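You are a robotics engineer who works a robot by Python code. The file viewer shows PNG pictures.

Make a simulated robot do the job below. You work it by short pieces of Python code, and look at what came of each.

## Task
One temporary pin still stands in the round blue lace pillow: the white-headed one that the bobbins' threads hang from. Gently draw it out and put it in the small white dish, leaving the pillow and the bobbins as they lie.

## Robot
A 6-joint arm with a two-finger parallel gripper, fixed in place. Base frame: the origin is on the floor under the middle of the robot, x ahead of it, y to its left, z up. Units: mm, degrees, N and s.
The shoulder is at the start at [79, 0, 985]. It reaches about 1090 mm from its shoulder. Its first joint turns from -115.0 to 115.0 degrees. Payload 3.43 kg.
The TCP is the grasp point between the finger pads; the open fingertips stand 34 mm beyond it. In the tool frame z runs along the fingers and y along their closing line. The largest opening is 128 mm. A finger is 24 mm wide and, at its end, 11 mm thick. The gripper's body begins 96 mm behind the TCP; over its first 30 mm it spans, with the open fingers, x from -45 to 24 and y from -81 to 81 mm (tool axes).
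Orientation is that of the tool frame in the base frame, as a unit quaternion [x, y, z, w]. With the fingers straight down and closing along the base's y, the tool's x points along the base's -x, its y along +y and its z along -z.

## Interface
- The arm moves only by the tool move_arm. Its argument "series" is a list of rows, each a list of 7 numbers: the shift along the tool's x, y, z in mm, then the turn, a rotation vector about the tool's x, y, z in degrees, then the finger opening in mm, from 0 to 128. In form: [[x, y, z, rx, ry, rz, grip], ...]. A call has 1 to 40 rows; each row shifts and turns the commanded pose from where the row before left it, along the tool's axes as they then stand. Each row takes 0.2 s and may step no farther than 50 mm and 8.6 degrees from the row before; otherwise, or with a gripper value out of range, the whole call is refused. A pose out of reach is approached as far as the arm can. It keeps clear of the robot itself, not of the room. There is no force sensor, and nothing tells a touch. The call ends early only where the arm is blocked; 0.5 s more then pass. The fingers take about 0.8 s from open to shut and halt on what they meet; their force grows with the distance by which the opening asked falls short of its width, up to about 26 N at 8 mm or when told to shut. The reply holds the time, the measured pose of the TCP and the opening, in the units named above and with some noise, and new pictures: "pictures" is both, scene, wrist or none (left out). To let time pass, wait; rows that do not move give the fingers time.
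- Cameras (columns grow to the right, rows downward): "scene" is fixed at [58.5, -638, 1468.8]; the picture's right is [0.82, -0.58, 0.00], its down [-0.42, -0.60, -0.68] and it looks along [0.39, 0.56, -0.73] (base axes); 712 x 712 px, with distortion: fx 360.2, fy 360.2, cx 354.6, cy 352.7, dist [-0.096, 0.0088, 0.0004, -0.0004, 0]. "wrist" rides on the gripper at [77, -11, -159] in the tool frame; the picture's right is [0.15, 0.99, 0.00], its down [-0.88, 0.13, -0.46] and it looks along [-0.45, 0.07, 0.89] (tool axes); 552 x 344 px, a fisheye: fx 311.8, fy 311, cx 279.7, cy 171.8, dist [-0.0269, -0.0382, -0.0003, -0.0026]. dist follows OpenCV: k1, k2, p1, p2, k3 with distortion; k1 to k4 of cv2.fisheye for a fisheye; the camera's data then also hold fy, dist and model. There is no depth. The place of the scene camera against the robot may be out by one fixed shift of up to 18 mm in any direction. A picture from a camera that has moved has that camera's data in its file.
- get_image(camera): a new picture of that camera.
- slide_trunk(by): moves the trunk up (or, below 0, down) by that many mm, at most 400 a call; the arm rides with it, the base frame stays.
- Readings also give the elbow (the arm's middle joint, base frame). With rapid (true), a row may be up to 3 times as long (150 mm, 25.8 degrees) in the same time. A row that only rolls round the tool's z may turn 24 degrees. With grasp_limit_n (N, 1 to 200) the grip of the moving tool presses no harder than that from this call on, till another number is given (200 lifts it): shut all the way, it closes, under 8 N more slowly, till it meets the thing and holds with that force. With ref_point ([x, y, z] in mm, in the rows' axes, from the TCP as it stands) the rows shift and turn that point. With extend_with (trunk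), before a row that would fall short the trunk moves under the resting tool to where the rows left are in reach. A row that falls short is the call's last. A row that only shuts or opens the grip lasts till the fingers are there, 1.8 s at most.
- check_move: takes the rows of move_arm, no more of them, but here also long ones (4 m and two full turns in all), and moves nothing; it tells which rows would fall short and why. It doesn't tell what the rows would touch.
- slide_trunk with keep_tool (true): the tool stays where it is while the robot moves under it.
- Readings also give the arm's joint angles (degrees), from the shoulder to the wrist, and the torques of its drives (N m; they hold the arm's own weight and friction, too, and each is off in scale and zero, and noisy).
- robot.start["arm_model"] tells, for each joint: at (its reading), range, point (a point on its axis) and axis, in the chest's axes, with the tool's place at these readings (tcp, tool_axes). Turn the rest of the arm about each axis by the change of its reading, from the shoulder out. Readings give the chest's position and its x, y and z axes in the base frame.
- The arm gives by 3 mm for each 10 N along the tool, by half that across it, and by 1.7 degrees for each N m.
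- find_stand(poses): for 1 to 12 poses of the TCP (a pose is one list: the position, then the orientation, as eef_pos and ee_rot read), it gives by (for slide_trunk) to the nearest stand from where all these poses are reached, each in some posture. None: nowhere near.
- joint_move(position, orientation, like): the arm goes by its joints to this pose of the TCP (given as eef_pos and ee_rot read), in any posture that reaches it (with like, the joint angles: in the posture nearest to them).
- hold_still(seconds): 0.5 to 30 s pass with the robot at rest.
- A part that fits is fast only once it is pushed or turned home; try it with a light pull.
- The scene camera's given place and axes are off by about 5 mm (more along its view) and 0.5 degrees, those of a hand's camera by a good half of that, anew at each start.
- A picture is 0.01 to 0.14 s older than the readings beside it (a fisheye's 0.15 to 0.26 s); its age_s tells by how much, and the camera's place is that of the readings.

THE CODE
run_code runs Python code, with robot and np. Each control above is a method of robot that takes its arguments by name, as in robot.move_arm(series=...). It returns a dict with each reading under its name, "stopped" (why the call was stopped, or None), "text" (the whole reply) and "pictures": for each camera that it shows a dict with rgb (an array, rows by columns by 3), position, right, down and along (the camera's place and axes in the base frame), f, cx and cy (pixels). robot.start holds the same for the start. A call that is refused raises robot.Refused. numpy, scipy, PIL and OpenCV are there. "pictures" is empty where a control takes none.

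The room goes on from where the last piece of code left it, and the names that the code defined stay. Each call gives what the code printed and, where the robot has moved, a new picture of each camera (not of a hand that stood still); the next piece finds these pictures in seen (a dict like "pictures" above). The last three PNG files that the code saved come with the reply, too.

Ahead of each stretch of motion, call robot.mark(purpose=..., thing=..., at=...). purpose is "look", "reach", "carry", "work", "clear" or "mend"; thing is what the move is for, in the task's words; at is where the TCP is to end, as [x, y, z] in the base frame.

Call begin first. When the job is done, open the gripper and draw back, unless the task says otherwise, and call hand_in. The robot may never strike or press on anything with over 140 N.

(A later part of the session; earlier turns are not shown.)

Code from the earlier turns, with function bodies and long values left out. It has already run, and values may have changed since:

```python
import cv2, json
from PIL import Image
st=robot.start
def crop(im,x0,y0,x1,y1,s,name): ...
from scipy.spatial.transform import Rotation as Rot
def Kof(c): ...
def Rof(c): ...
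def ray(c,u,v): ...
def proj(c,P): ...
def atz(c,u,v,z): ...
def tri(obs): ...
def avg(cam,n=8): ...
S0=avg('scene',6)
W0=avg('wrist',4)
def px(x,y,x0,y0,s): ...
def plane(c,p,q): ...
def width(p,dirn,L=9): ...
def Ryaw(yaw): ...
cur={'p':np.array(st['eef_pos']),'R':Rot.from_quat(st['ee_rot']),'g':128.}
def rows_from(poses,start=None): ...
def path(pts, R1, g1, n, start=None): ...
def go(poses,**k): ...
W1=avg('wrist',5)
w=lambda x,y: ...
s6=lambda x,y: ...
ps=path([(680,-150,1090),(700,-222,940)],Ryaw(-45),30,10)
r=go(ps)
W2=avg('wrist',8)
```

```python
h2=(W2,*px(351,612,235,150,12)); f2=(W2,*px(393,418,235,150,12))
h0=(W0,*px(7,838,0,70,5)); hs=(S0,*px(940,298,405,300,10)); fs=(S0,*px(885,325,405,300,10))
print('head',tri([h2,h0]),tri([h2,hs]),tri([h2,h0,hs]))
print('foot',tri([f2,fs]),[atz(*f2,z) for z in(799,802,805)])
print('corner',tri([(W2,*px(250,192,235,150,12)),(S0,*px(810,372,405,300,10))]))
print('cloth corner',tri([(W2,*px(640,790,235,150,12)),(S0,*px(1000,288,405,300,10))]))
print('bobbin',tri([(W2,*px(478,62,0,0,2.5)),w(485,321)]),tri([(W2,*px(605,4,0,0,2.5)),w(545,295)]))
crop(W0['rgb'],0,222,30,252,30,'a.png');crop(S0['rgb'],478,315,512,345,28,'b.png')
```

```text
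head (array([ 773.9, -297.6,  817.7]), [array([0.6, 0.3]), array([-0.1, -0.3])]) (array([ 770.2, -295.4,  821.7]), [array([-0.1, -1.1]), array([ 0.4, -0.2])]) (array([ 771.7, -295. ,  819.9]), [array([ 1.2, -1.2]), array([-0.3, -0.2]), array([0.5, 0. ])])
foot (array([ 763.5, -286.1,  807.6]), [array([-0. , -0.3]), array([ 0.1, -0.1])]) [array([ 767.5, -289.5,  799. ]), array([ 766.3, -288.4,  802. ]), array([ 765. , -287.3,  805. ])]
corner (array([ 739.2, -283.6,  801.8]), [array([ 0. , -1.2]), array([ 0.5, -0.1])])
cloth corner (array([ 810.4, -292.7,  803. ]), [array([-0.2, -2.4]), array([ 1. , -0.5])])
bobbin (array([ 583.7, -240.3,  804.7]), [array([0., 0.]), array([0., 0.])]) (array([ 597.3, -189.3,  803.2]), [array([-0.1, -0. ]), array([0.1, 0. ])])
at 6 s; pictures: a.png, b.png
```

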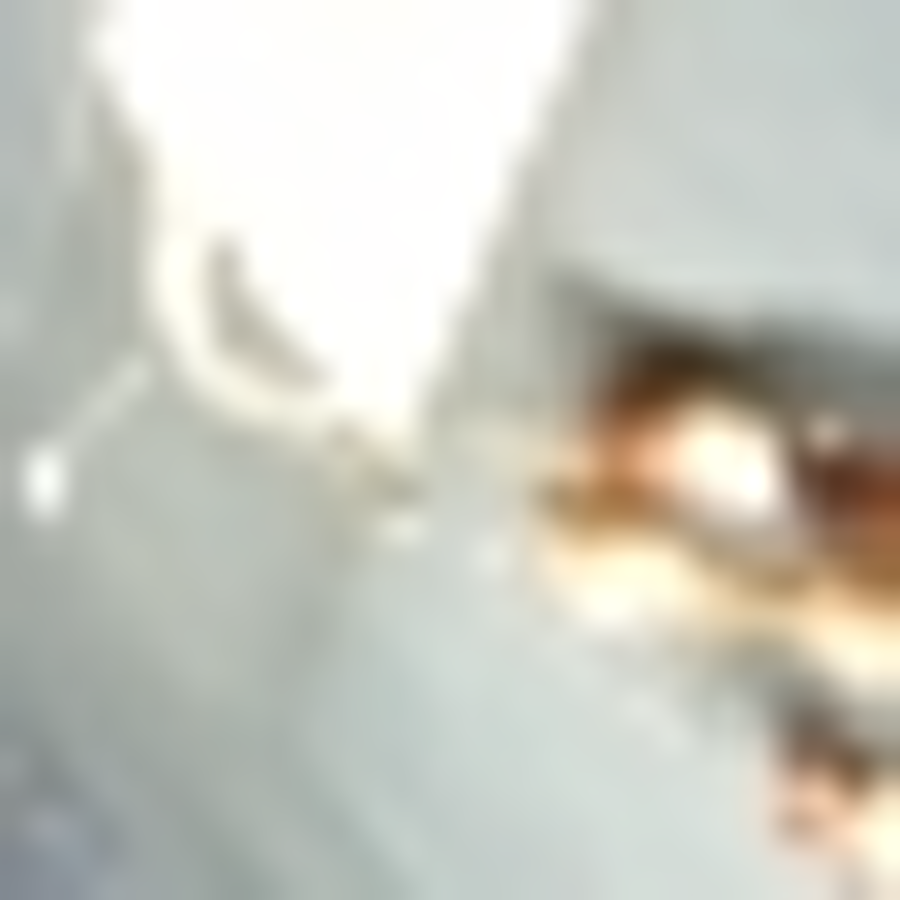

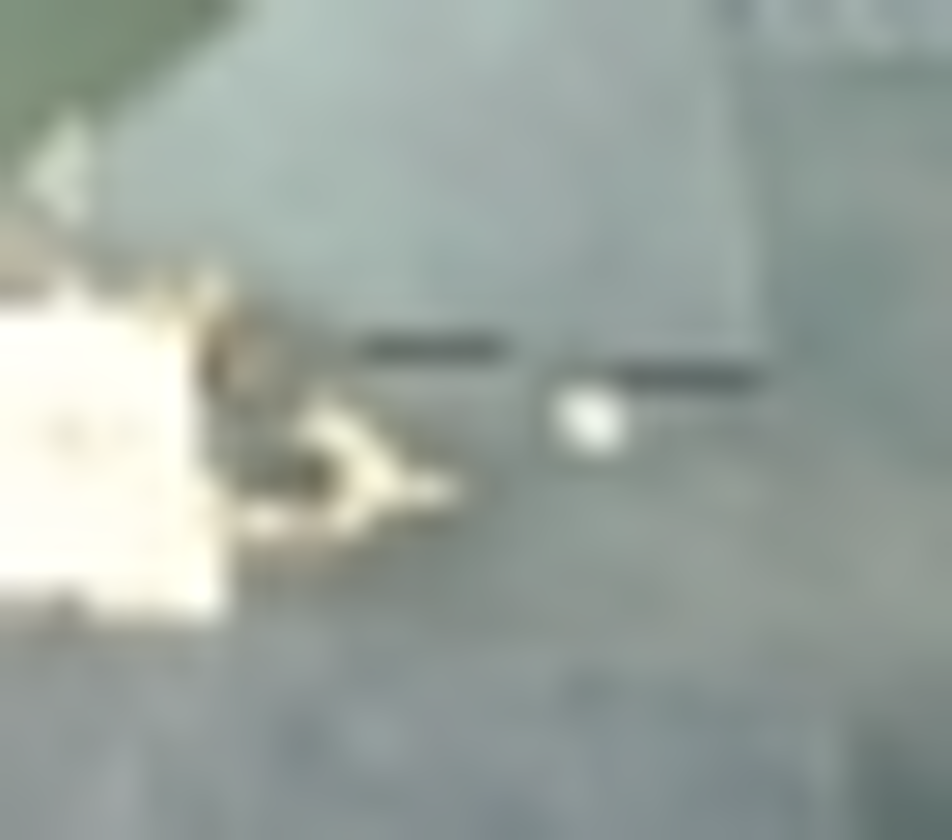

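```python
r2=r
ps=path([(755,-279,925),(772,-296,878)],Ryaw(-45),20,6)
robot.mark(purpose='reach',thing='white-headed pin',at=[772,-296,878])
r=go(ps); r3=r
W3=avg('wrist',10);S3=avg('scene',6)
print(proj(W3,[772,-296,820]))
crop(W3['rgb'],0,0,552,344,2.5,'a.png');crop(W3['rgb'],235,90,320,180,12,'b.png');crop(S3['rgb'],470,270,550,350,12,'c.png')
```

```text
time_s: 7.5
eef_pos: [772.2, -296.5, 879.6]
ee_rot: [0.384, 0.923, 0.0, 0.0]
opening: 20.1
joint angles: [23.2, 49.2, 0.0, 59.9, 0.1, 70.9, 22.0]
joint torques: [0.1, -34.66, 0.36, -10.95, -0.05, -0.1, 0.04]
elbow: [394.8, -134.3, 1228.3]
joints allow a turn about the tool's z of: [150.0, -190.0]
trunk travel left (down, up): [-500.0, 290.0]
chest position: [79.4, 2.2, 984.9]
chest axes: [[1.0, 0.0, -0.0001], [0.0, 1.0, 0.0], [0.0001, 0.0, 1.0]]
stopped None err [ 0.2 -0.5  1.6]
[[280.1 129.1]]
at 7 s; pictures: scene, wrist, a.png, b.png, c.png
```

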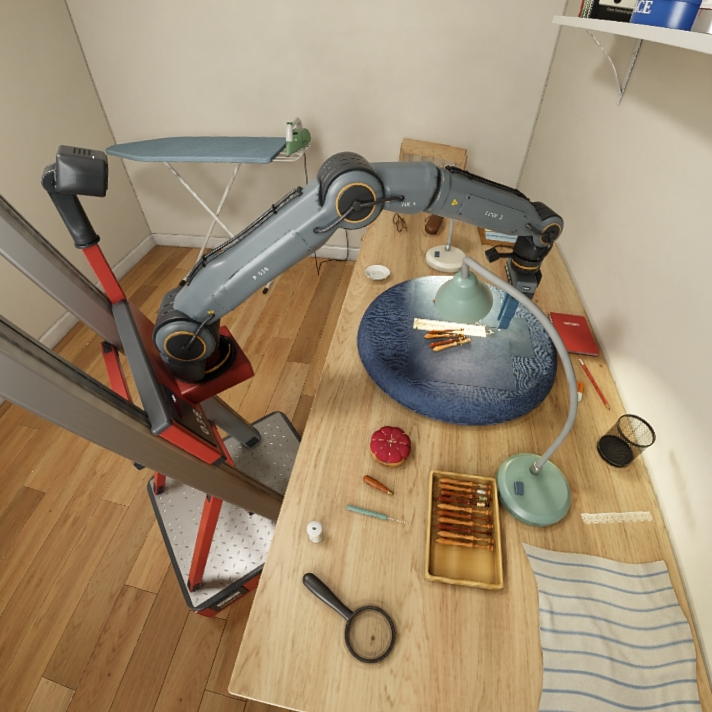

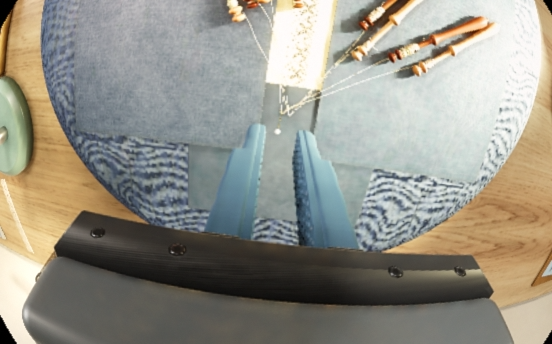

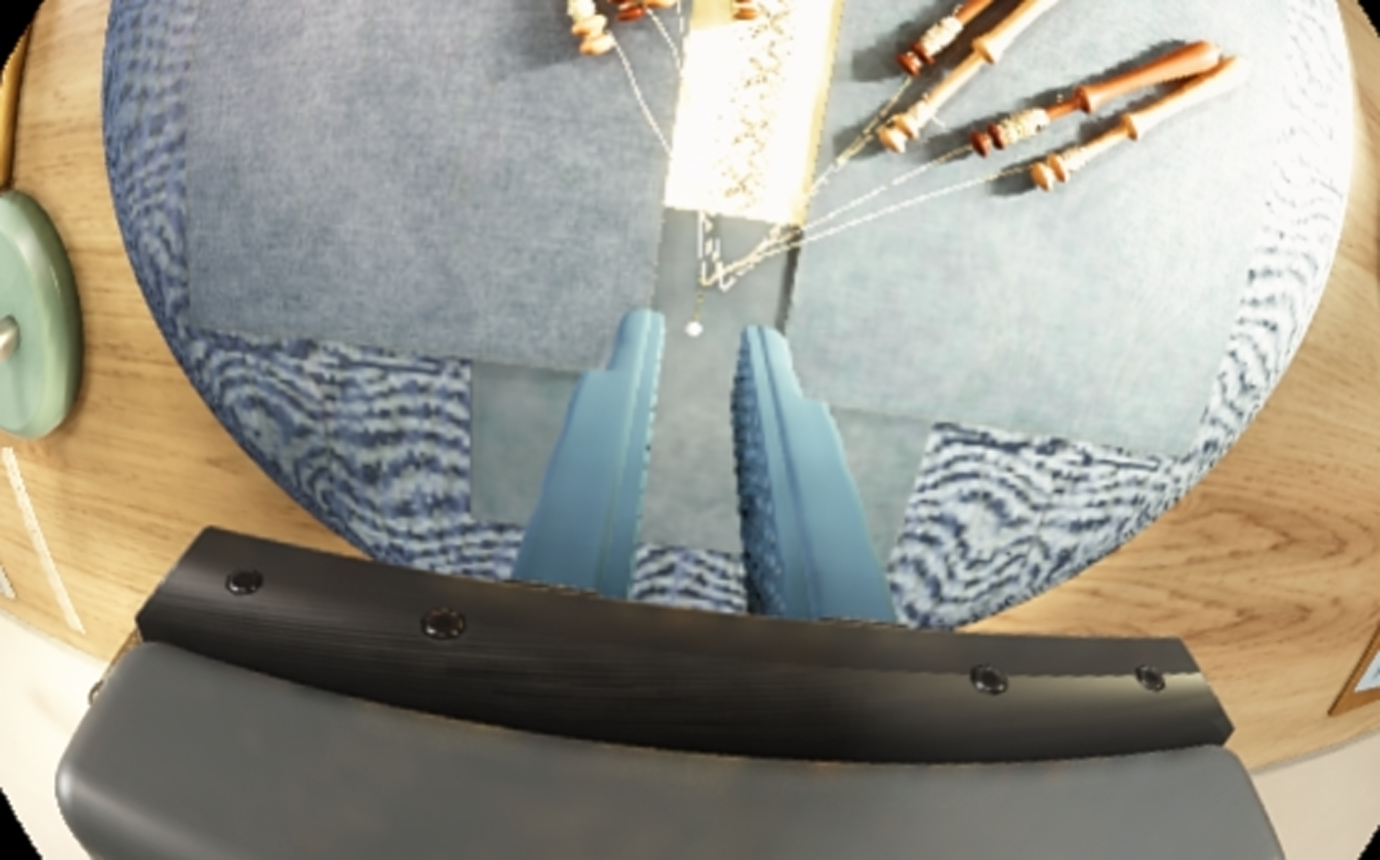

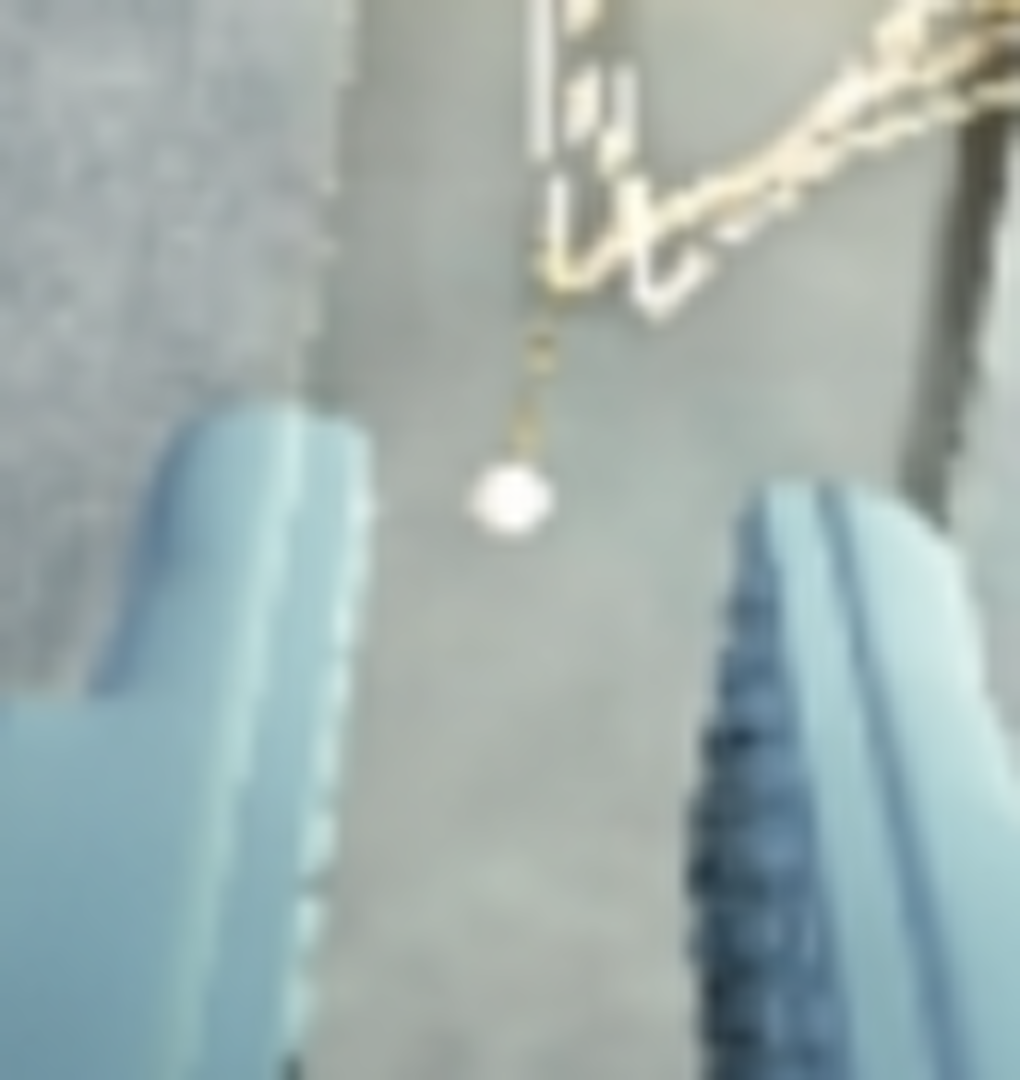

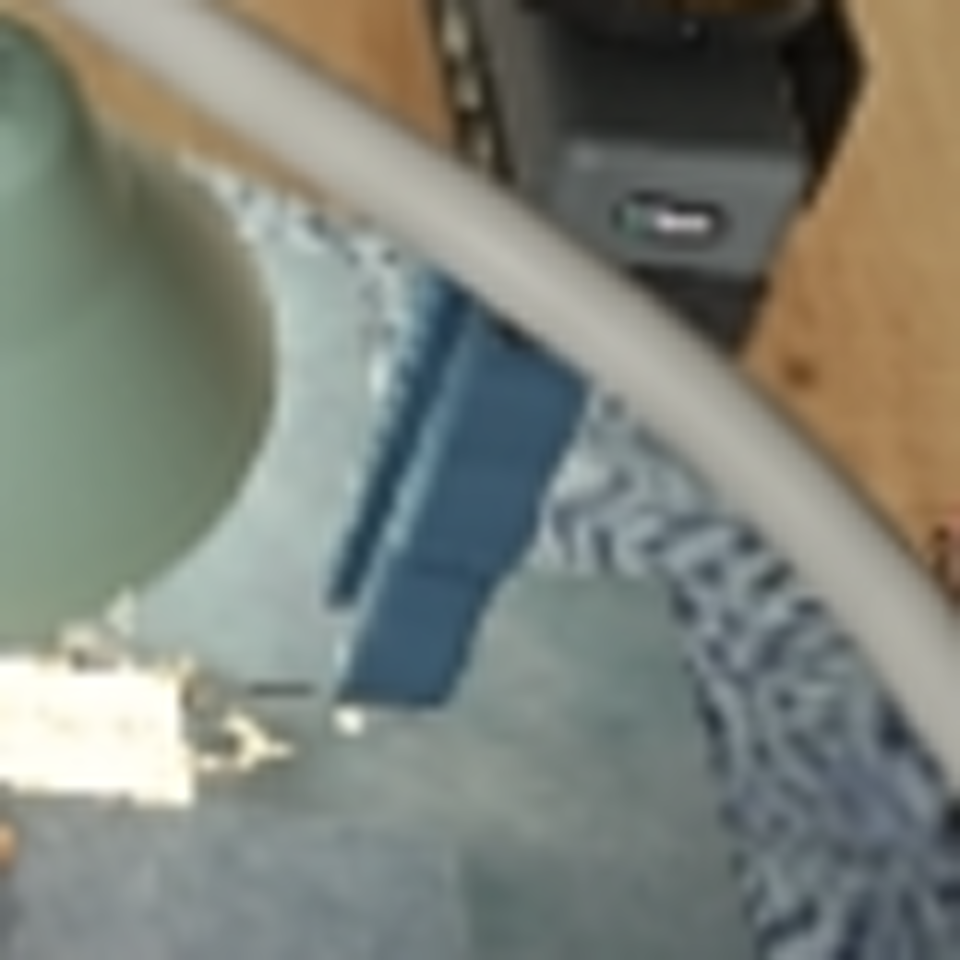

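```python
np.set_printoptions(precision=2,suppress=True)
h3=(W3,*px(511,500,235,90,12)); f3=(W3,*px(553,262,235,90,12))
h0=(W0,*px(45,480,0,222,30)); hs=(S0,*px(590,420,478,315,28)); fs=(S0,*px(420,490,478,315,28))
print('head 23',tri([h2,h3]));print('head 03',tri([h0,h3]));print('head s3',tri([hs,h3]));print('all',tri([h0,h2,h3,hs]))
print('foot 23',tri([f2,f3]),'s3',tri([fs,f3]))
print('corner 23',tri([(W2,*px(250,192,235,150,12)),(W3,*px(665,207,0,0,2.5))]))
print('cloth corner 23',tri([(W2,*px(640,790,235,150,12)),(W3,*px(787,400,0,0,2.5))]))
def toolpts(r,P): return Rot.from_quat(r['ee_rot']).apply(P)+np.array(r['eef_pos'])
def overlay(c,r,x0,y0,x1,y1,s,name,extra=[]):
    im=cv2.resize(c['rgb'][y0:y1,x0:x1],None,fx=s,fy=s,interpolation=cv2.INTER_CUBIC);g=r['opening']/2
    for sg in(-1,1):
        P=toolpts(r,[[12,sg*g,-40],[12,sg*g,0],[12,sg*g,34],[-12,sg*g,34],[-12,sg*g,0],[-12,sg*g,-40]])
        Q=toolpts(r,[[12,sg*g,34],[12,sg*(g+11),34],[-12,sg*(g+11),34],[-12,sg*g,34]])
        for A in(P,Q):
            q=((proj(c,A)-[x0,y0]+.5)*s-.5).astype(np.int32);cv2.polylines(im,[q],False,(255,0,0),1)
    for P in extra:
        q=((proj(c,P)[0]-[x0,y0]+.5)*s-.5).astype(int);cv2.circle(im,tuple(map(int,q)),5,(255,0,255),1)
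    Image.fromarray(im).save(name)
overlay(W3,r3,225,100,345,240,8,'a.png');overlay(S3,r3,480,285,530,340,18,'b.png');overlay(W0,st,120,90,450,240,4,'c.png')
```

```text
head 23 (array([ 773.78, -299.34,  815.41]), [array([-0.58, -0.12]), array([0.86, 0.15])])
head 03 (array([ 773.99, -298.38,  817.91]), [array([-0.29, -0.56]), array([2.03, 0.75])])
head s3 (array([ 770.04, -296.83,  821.91]), [array([ 0.77, -0.08]), array([ 0.49, -2.61])])
all (array([ 772.09, -296.29,  819.79]), [array([-0.46, -0.51]), array([ 0.5 , -0.42]), array([ 2.75, -1.89]), array([0.87, 0.09])])
foot 23 (array([ 766.87, -290.3 ,  798.77]), [array([-0.9 , -0.17]), array([1.29, 0.22])]) s3 (array([ 762.07, -287.39,  809.44]), [array([ 0.9 , -0.02]), array([ 0.68, -2.93])])
corner 23 (array([ 740.33, -285.36,  800.51]), [array([-0.53, -0.06]), array([0.77, 0.09])])
cloth corner 23 (array([ 813.3 , -292.91,  805.44]), [array([1.13, 0.52]), array([-1.58, -0.75])])
at 7 s; pictures: a.png, b.png, c.png
```

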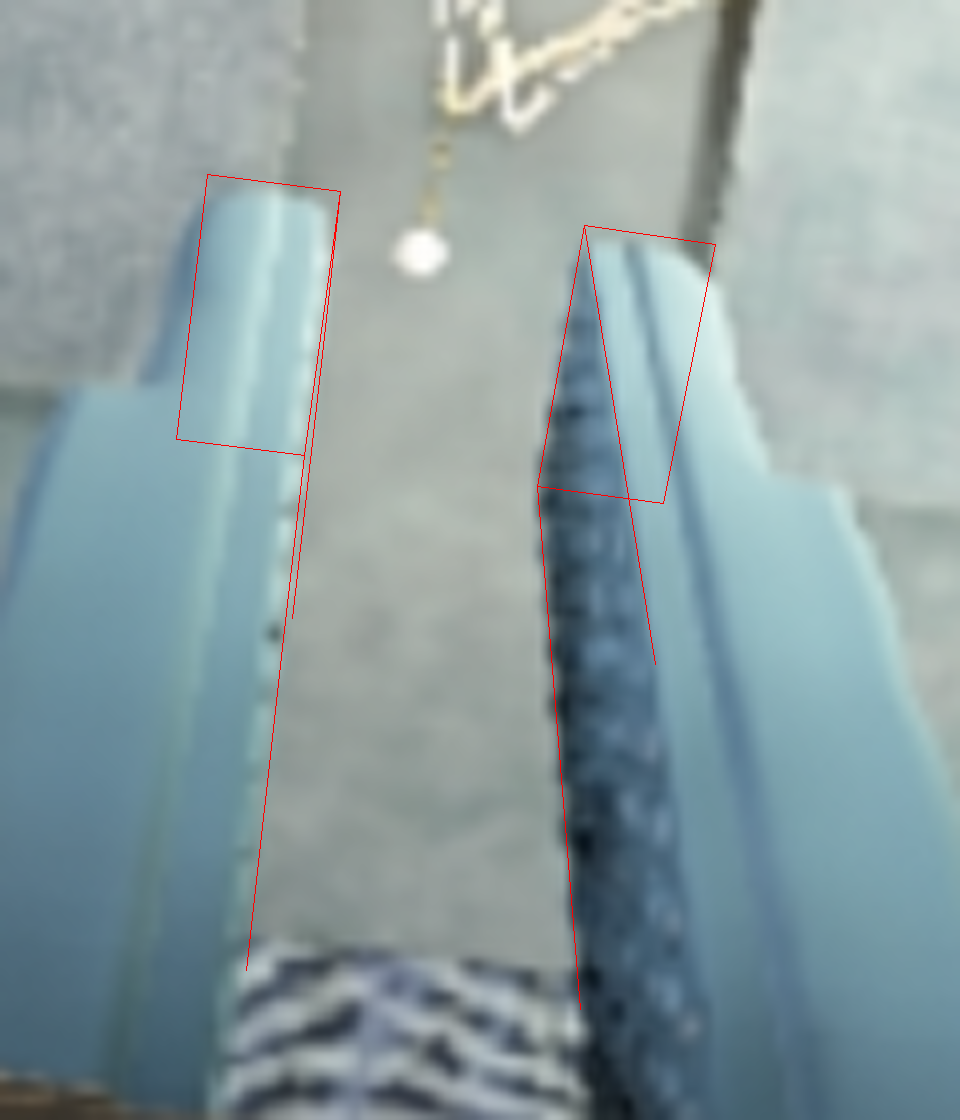

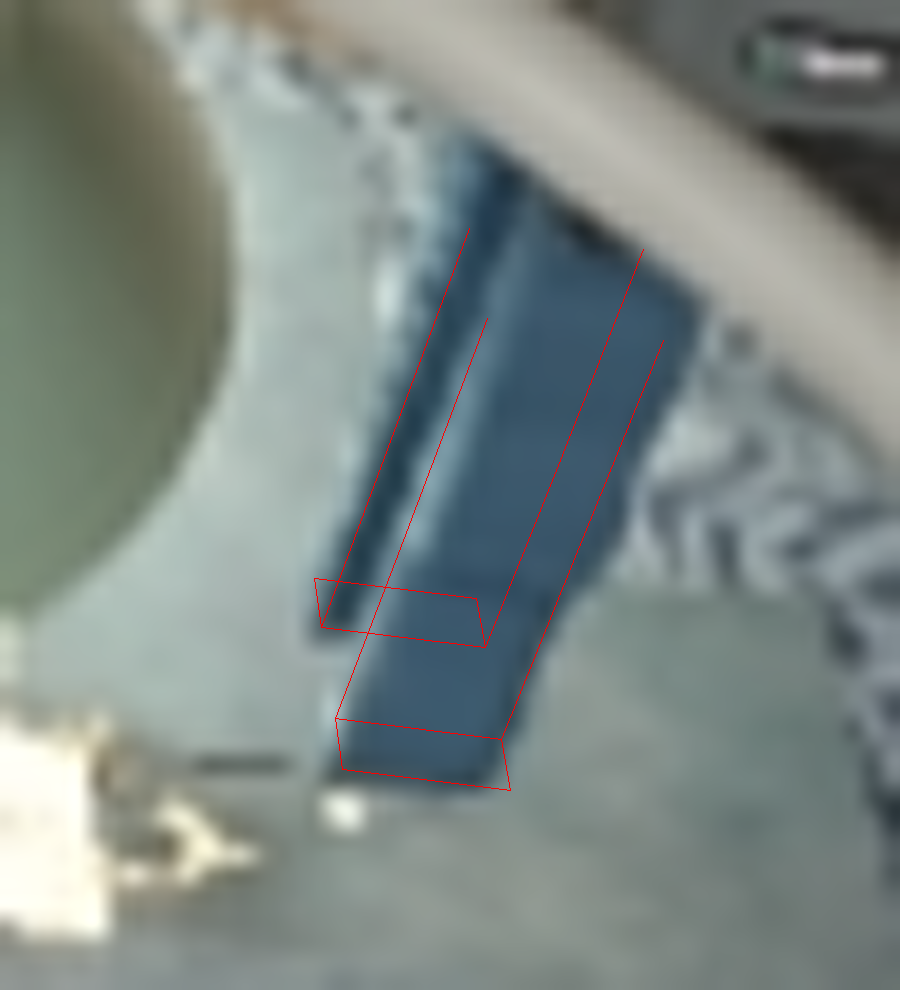

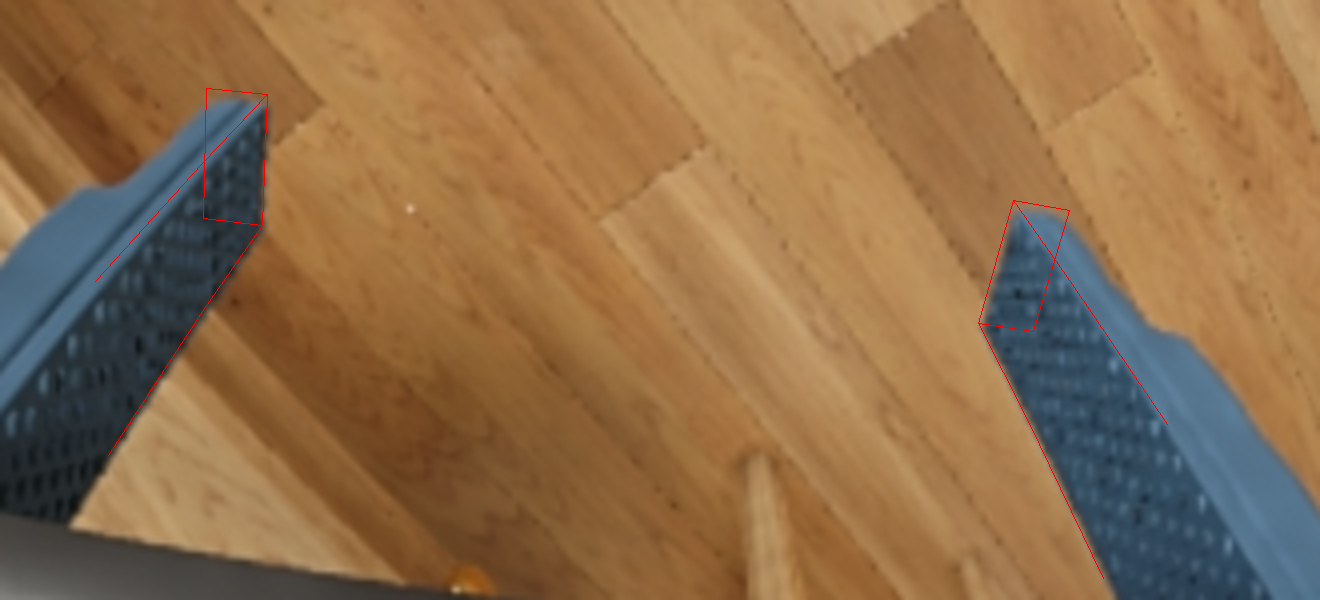

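```python
F=np.array([1,-1,0])/2**.5; Sd=np.array([1,1,0])/2**.5
def rect(c,z,f0,f1,s0,s1,k):
    ff,ss=np.meshgrid(np.arange(f0,f1,1/k),np.arange(s0,s1,1/k),indexing='ij')
    P=ff.reshape(-1,1)*F+ss.reshape(-1,1)*Sd+[0,0,z]
    q=proj(c,P).reshape(*ff.shape,2).astype(np.float32)
    return cv2.remap(c['rgb'],q[...,0],q[...,1],cv2.INTER_CUBIC)
ims=[]
for c in(W2,W3,S0):
    im=rect(c,800,700,800,300,380,6).copy()
    for f in range(700,800,10): cv2.line(im,(0,(f-700)*6),(12,(f-700)*6),(255,0,0),1)
    for s in range(300,380,10): cv2.line(im,((s-300)*6,0),((s-300)*6,12),(255,0,0),1)
    ims.append(im)
Image.fromarray(np.hstack(ims)).save('a.png')
# surface height by texture correlation W2/W3
def hp(a):
    g=cv2.cvtColor(a,cv2.COLOR_RGB2GRAY).astype(np.float32);return g-cv2.GaussianBlur(g,(0,0),6)
for box in[(690,740,230,280),(740,775,220,265),(730,780,410,460),(660,700,280,310),(650,700,335,365),(785,810,200,250),(680,720,400,450)]:
    best=[]
    for z in np.arange(790,812,.5):
        a=hp(rect(W2,z,*box,2));b=hp(rect(W3,z,*box,2))
        m=cv2.matchTemplate(a,b[:,6:-6],cv2.TM_CCOEFF_NORMED)[0];best.append((m.max(),z,(m.argmax()-6)/2))
    print(box,np.array(max(best)))
def cen(c,u,v,r=4):
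    g=c['rgb'][...,2].astype(float);u0,v0=int(round(u)),int(round(v));a=g[v0-r:v0+r+1,u0-r:u0+r+1]
    print(a.astype(int));b=np.median(np.r_[a[0],a[-1],a[:,0],a[:,-1]]);m=np.clip(a-b-8,0,None);yy,xx=np.mgrid[-r:r+1,-r:r+1]
    return (c,u0+(m*xx).sum()/m.sum(),v0+(m*yy).sum()/m.sum())
H2=cen(*h2);H3=cen(*h3,5);HS=cen(*hs,2)
print(H2[1:],H3[1:],HS[1:]);print(tri([H2,H3]),tri([HS,H3]))
```

```text
(690, 740, 230, 280) [  0.78 800.5    1.5 ]
(740, 775, 220, 265) [  0.84 800.5    1.5 ]
(730, 780, 410, 460) [  0.13 808.    -1.5 ]
(660, 700, 280, 310) [  0.58 806.     1.5 ]
(650, 700, 335, 365) [  0.16 800.     1.5 ]
(785, 810, 200, 250) [  0.96 797.5    2.  ]
(680, 720, 400, 450) [  0.76 804.    -0.5 ]
[[164 165 163 164 185 184 170 174 177]
 [162 163 164 163 169 168 166 174 179]
 [164 173 190 210 210 194 174 176 180]
 [166 187 216 240 242 226 198 182 182]
 [170 195 220 234 244 242 222 190 182]
 [169 175 179 182 216 218 192 180 180]
 [172 172 169 167 190 192 178 178 179]
 [175 175 173 173 177 177 177 179 180]
 [175 176 176 176 177 178 179 181 180]]
[[170 170 171 169 164 156 160 161 166 173 175]
 [170 170 169 167 162 155 162 164 166 172 173]
 [170 168 167 174 180 181 186 176 167 171 173]
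 [171 168 171 198 225 238 236 207 176 170 172]
 [170 171 186 218 241 249 250 237 211 178 172]
 [169 173 198 227 245 250 250 247 227 182 174]
 [167 174 196 223 240 249 249 240 216 180 175]
 [166 166 172 199 226 242 240 214 182 174 176]
 [167 165 166 177 189 198 198 184 172 175 178]
 [168 167 167 168 170 172 174 174 174 177 180]
 [169 169 170 171 172 173 175 176 177 178 180]]
[[136 137 133 108 106]
 [144 206 213 158 147]
 [139 188 222 160 140]
 [134 138 147 140 138]
 [142 146 147 144 143]]
(np.float64(263.9484702093398), np.float64(200.6086956521739)) (np.float64(277.3068252974327), np.float64(131.12523481527865)) (np.float64(498.70992366412213), np.float64(329.48664122137404))
(array([ 773.69, -299.06,  815.92]), [array([-0.61, -0.12]), array([0.9 , 0.16])]) (array([ 770.22, -296.84,  821.91]), [array([ 0.69, -0.07]), array([ 0.44, -2.35])])
at 7 s; pictures: a.png
```

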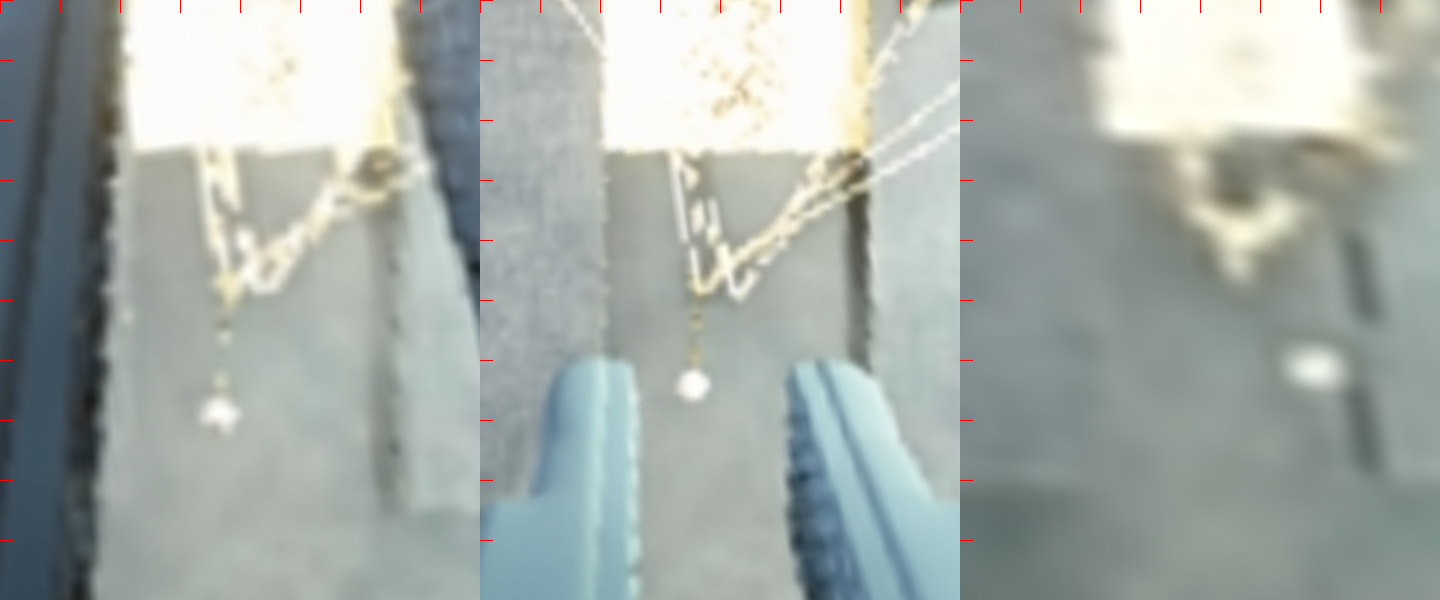

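```python
bias=np.array(r3['eef_pos'])-cur['p']
tgt=757.8*F+335.2*Sd+[0,0,844.5]
print(tgt,bias)
ps=path([tgt-bias],Ryaw(-45),14,6)
robot.mark(purpose='reach',thing='white-headed pin',at=[float(x) for x in tgt])
r=go(ps); r4=r
W4=avg('wrist',10);S4=avg('scene',4)
overlay(W4,r4,240,100,325,190,12,'a.png');overlay(S4,r4,480,295,530,345,18,'b.png')
```

```text
[ 772.87 -298.82  844.5 ] [ 0.2 -0.5  1.6]
time_s: 8.9
eef_pos: [774.0, -299.7, 844.1]
ee_rot: [0.384, 0.923, 0.0, -0.001]
opening: 14.3
joint angles: [23.3, 51.0, 0.0, 61.3, 0.1, 67.7, 21.9]
joint torques: [-0.33, -35.56, 0.12, -10.19, 0.02, -0.09, 0.09]
elbow: [402.9, -139.5, 1215.9]
joints allow a turn about the tool's z of: [150.0, -190.0]
trunk travel left (down, up): [-500.0, 290.0]
chest position: [79.4, 2.2, 984.8]
chest axes: [[1.0, 0.0, -0.0001], [0.0, 1.0, 0.0], [0.0001, 0.0, 1.0]]
stopped None err [ 1.33 -1.38  1.2 ]
at 9 s; pictures: scene, wrist, a.png, b.png
```

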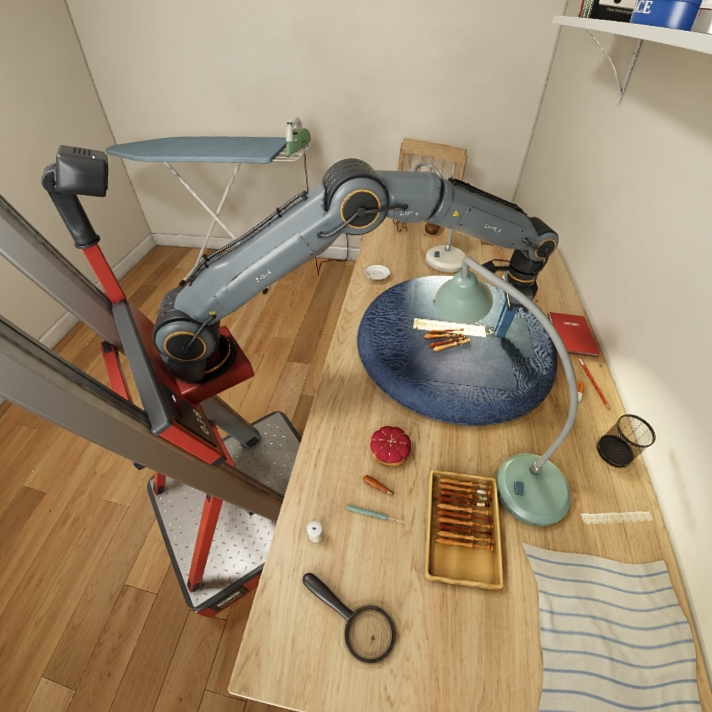

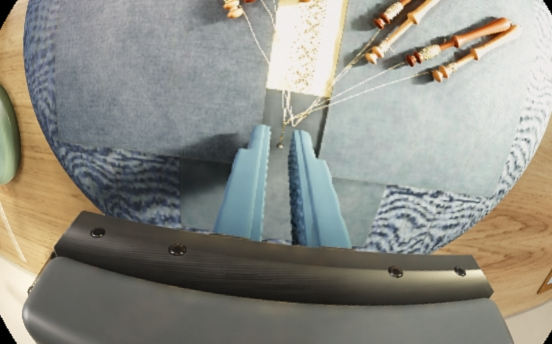

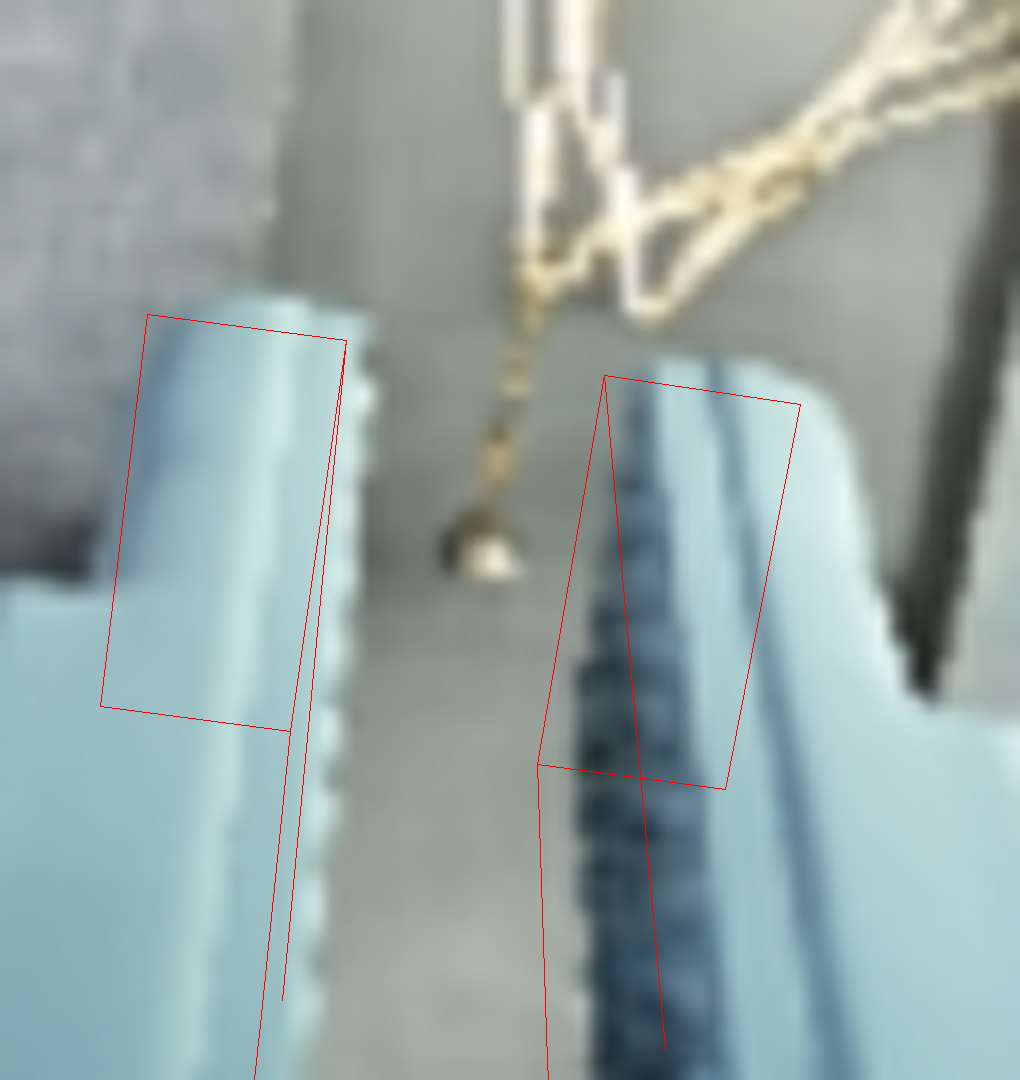

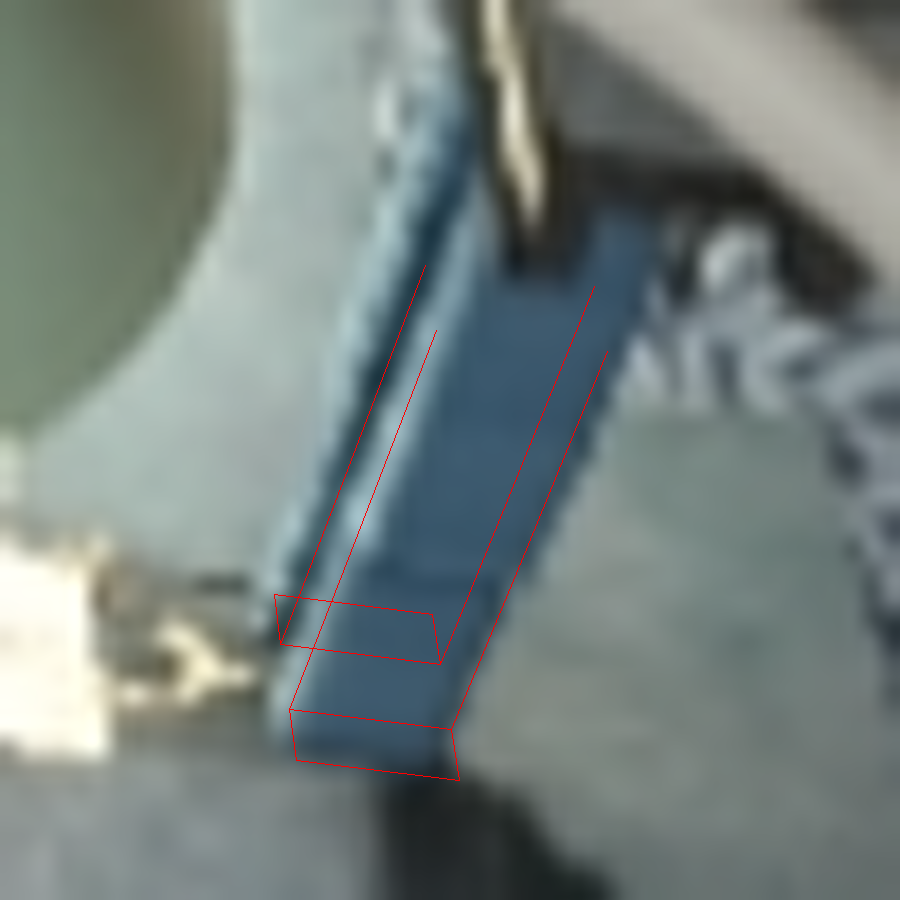

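```python
L=[robot.get_image(camera='wrist') for i in range(5)]
print(L[0].keys())
for l in L: print(l.get('eef_pos'),l.get('ee_rot'),l['pictures']['wrist']['position'],l['pictures']['wrist']['along'])
def camtool(c,r):
    R=Rot.from_quat(r['ee_rot']);return R.inv().apply(c['position']-np.array(r['eef_pos'])),R.inv().apply(Rof(c))
for c,rr in((W0,st),(W1,None),(W2,r2),(W3,r3),(W4,r4)):
    if rr: print(camtool(c,rr)[0],np.round(camtool(c,rr)[1].ravel()*100,2))
H4=(W4,*px(481,549,240,100,12));F4=(W4,*px(535,250,240,100,12))
for n,o in(('234',[H2,H3,H4]),('24',[H2,H4]),('s4',[HS,H4])): print(n,tri(o))
for z in(815,817.5,820): 
    P=atz(*H4,z);print(P,P@F,P@Sd)
P=atz(*F4,800);print(P,P@F,P@Sd)
```

```text
dict_keys(['stopped', 'text', 'taken', 'pictures'])
None None [ 711.3 -250.4 1004.2] [ 0.37 -0.27 -0.89]
None None [ 711.3 -250.4 1004.2] [ 0.37 -0.27 -0.89]
None None [ 711.3 -250.4 1004.2] [ 0.37 -0.27 -0.89]
None None [ 711.3 -250.4 1004.2] [ 0.37 -0.27 -0.89]
None None [ 711.3 -250.4 1004.2] [ 0.37 -0.27 -0.89]
[  76.4   -10.28 -160.42] [ 14.86  98.89   0.2  -88.    13.32 -45.61 -45.13   6.6   88.99]
[  77.75  -11.41 -159.6 ] [ 14.67  98.91  -0.15 -87.96  12.98 -45.76 -45.25   6.84  88.92]
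[  76.19  -11.41 -159.5 ] [ 14.5   98.94  -0.1  -88.06  12.85 -45.61 -45.11   6.71  89.  ]
[  79.46   -9.84 -159.95] [ 14.63  98.93  -0.12 -88.01  12.95 -45.69 -45.19   6.8   88.94]
234 (array([ 772.13, -297.06,  819.52]), [array([-0.2 , -0.24]), array([ 1.76, -1.3 ]), array([-1.64,  1.9 ])])
24 (array([ 769.09, -293.72,  827.03]), [array([0.21, 0.05]), array([-0.32, -0.07])])
s4 (array([ 771.27, -295.01,  819.79]), [array([ 0.18, -0.03]), array([ 0.13, -0.7 ])])
[ 773.2  -296.52  815.  ] 756.4095140104708 337.06334751544034
[ 772.38 -295.91  817.5 ] 755.4001994948344 336.9159131593812
[ 771.57 -295.3   820.  ] 754.390884979198 336.76847880332195
[ 765.1  -286.61  800.  ] 743.6678768148724 338.3427235339157
at 9 s; pictures: none, as the robot has not moved
```

```python
robot.mark(purpose='reach',thing='white-headed pin',at=[float(x) for x in tgt])
r=go([(cur['p'],cur['R'],0.)],grasp_limit_n=12); r5=r
W5=avg('wrist',6)
crop(W5['rgb'],240,90,325,180,12,'a.png')
```

```text
time_s: 10.1
eef_pos: [774.0, -299.6, 844.0]
ee_rot: [0.384, 0.923, 0.001, -0.001]
opening: 2.6
joint angles: [23.3, 51.1, 0.0, 61.3, 0.1, 67.7, 21.9]
joint torques: [0.24, -34.55, -0.51, -10.7, -0.05, -0.02, -0.16]
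elbow: [402.7, -138.5, 1215.8]
joints allow a turn about the tool's z of: [150.0, -190.0]
trunk travel left (down, up): [-500.0, 290.0]
chest position: [79.4, 2.2, 984.8]
chest axes: [[1.0, 0.0, -0.0001], [0.0, 1.0, 0.0], [0.0001, 0.0, 1.0]]
stopped None err [ 1.33 -1.28  1.1 ]
at 10 s; pictures: scene, wrist, a.png
```

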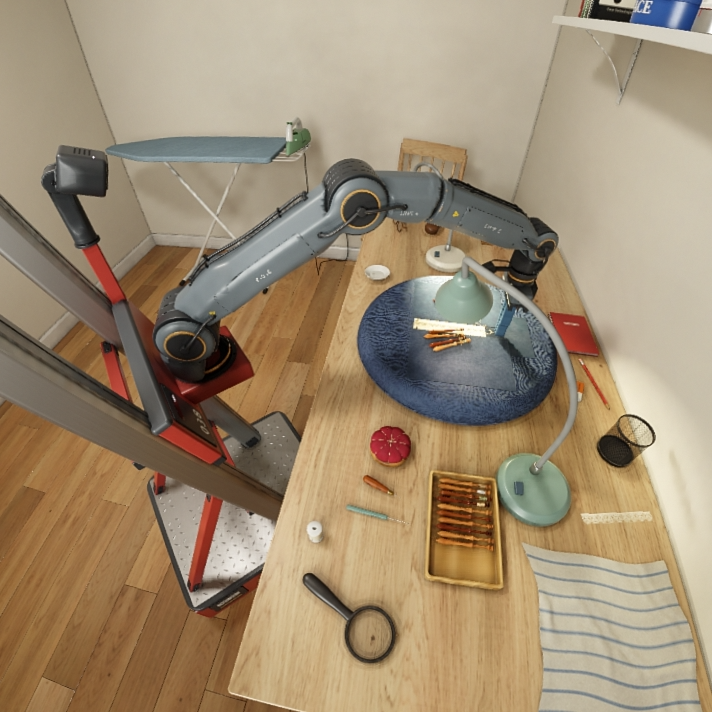

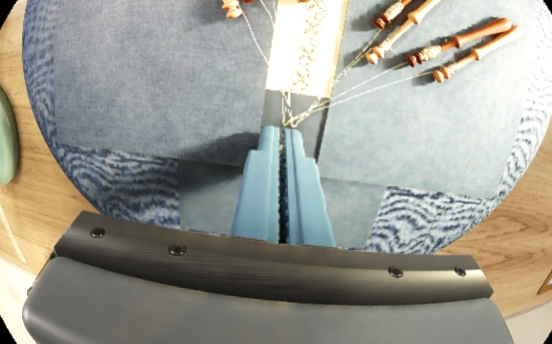

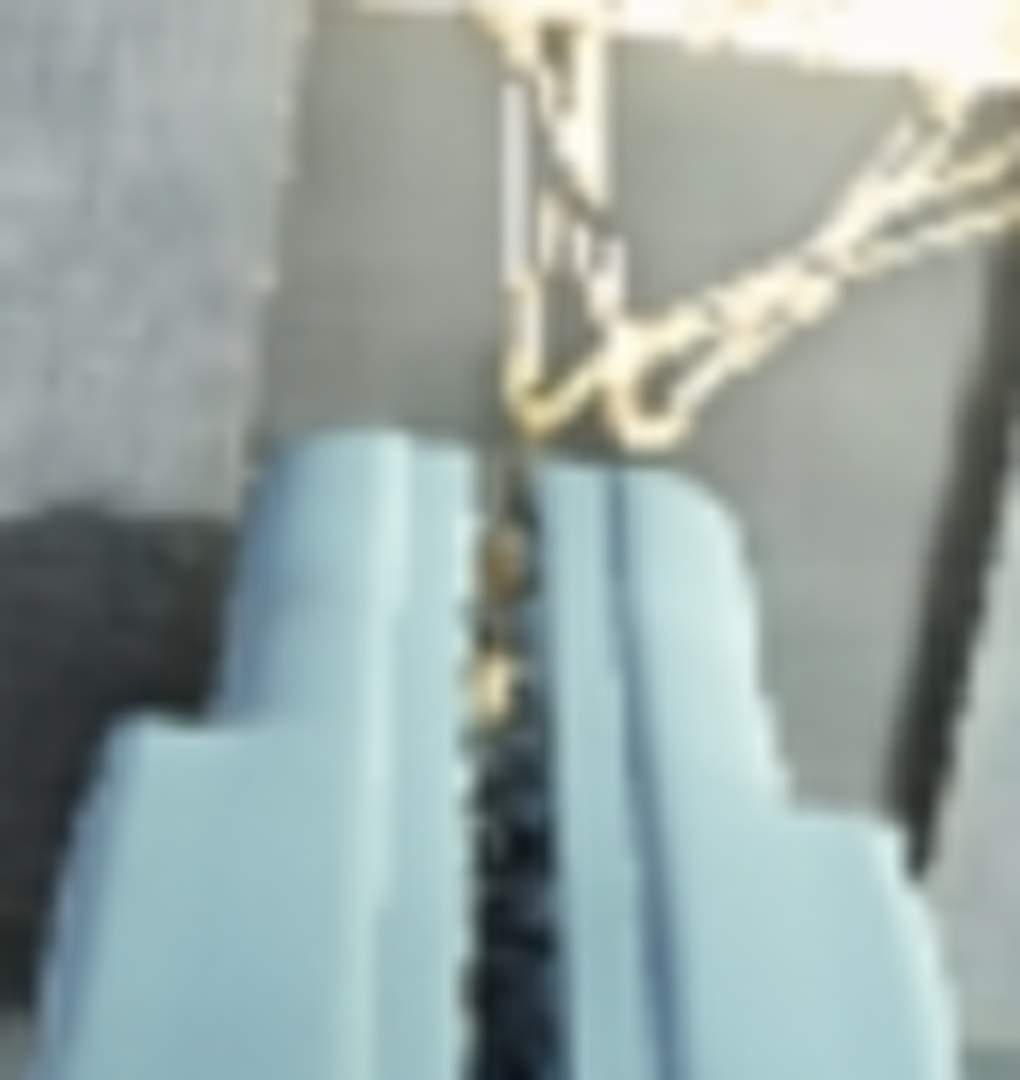

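```python
ax=0.50*F-0.085*Sd+np.array([0,0,.86]);ax/=np.linalg.norm(ax)
e=cur['p']+42*ax
robot.mark(purpose='work',thing='white-headed pin',at=[float(x) for x in e])
r=go(path([e],cur['R'],0.,20)); r6=r
W6=avg('wrist',8);S6=avg('scene',6)
crop(W6['rgb'],240,55,335,165,10,'a.png');crop(S6['rgb'],475,295,530,345,18,'b.png')
```

```text
time_s: 14.2
eef_pos: [785.4, -315.4, 879.6]
ee_rot: [0.385, 0.923, 0.001, -0.001]
opening: 2.7
joint angles: [24.1, 52.8, 0.0, 53.0, 0.1, 74.2, 21.1]
joint torques: [0.11, -34.95, 0.18, -10.74, -0.04, -0.01, -0.03]
elbow: [409.6, -148.9, 1205.8]
joints allow a turn about the tool's z of: [150.0, -190.0]
trunk travel left (down, up): [-500.0, 290.0]
chest position: [79.4, 2.2, 984.8]
chest axes: [[1.0, 0.0, 0.0], [0.0, 1.0, 0.0001], [0.0, -0.0001, 1.0]]
stopped None err [0.39 0.32 0.52]
at 14 s; pictures: scene, wrist, a.png, b.png
```

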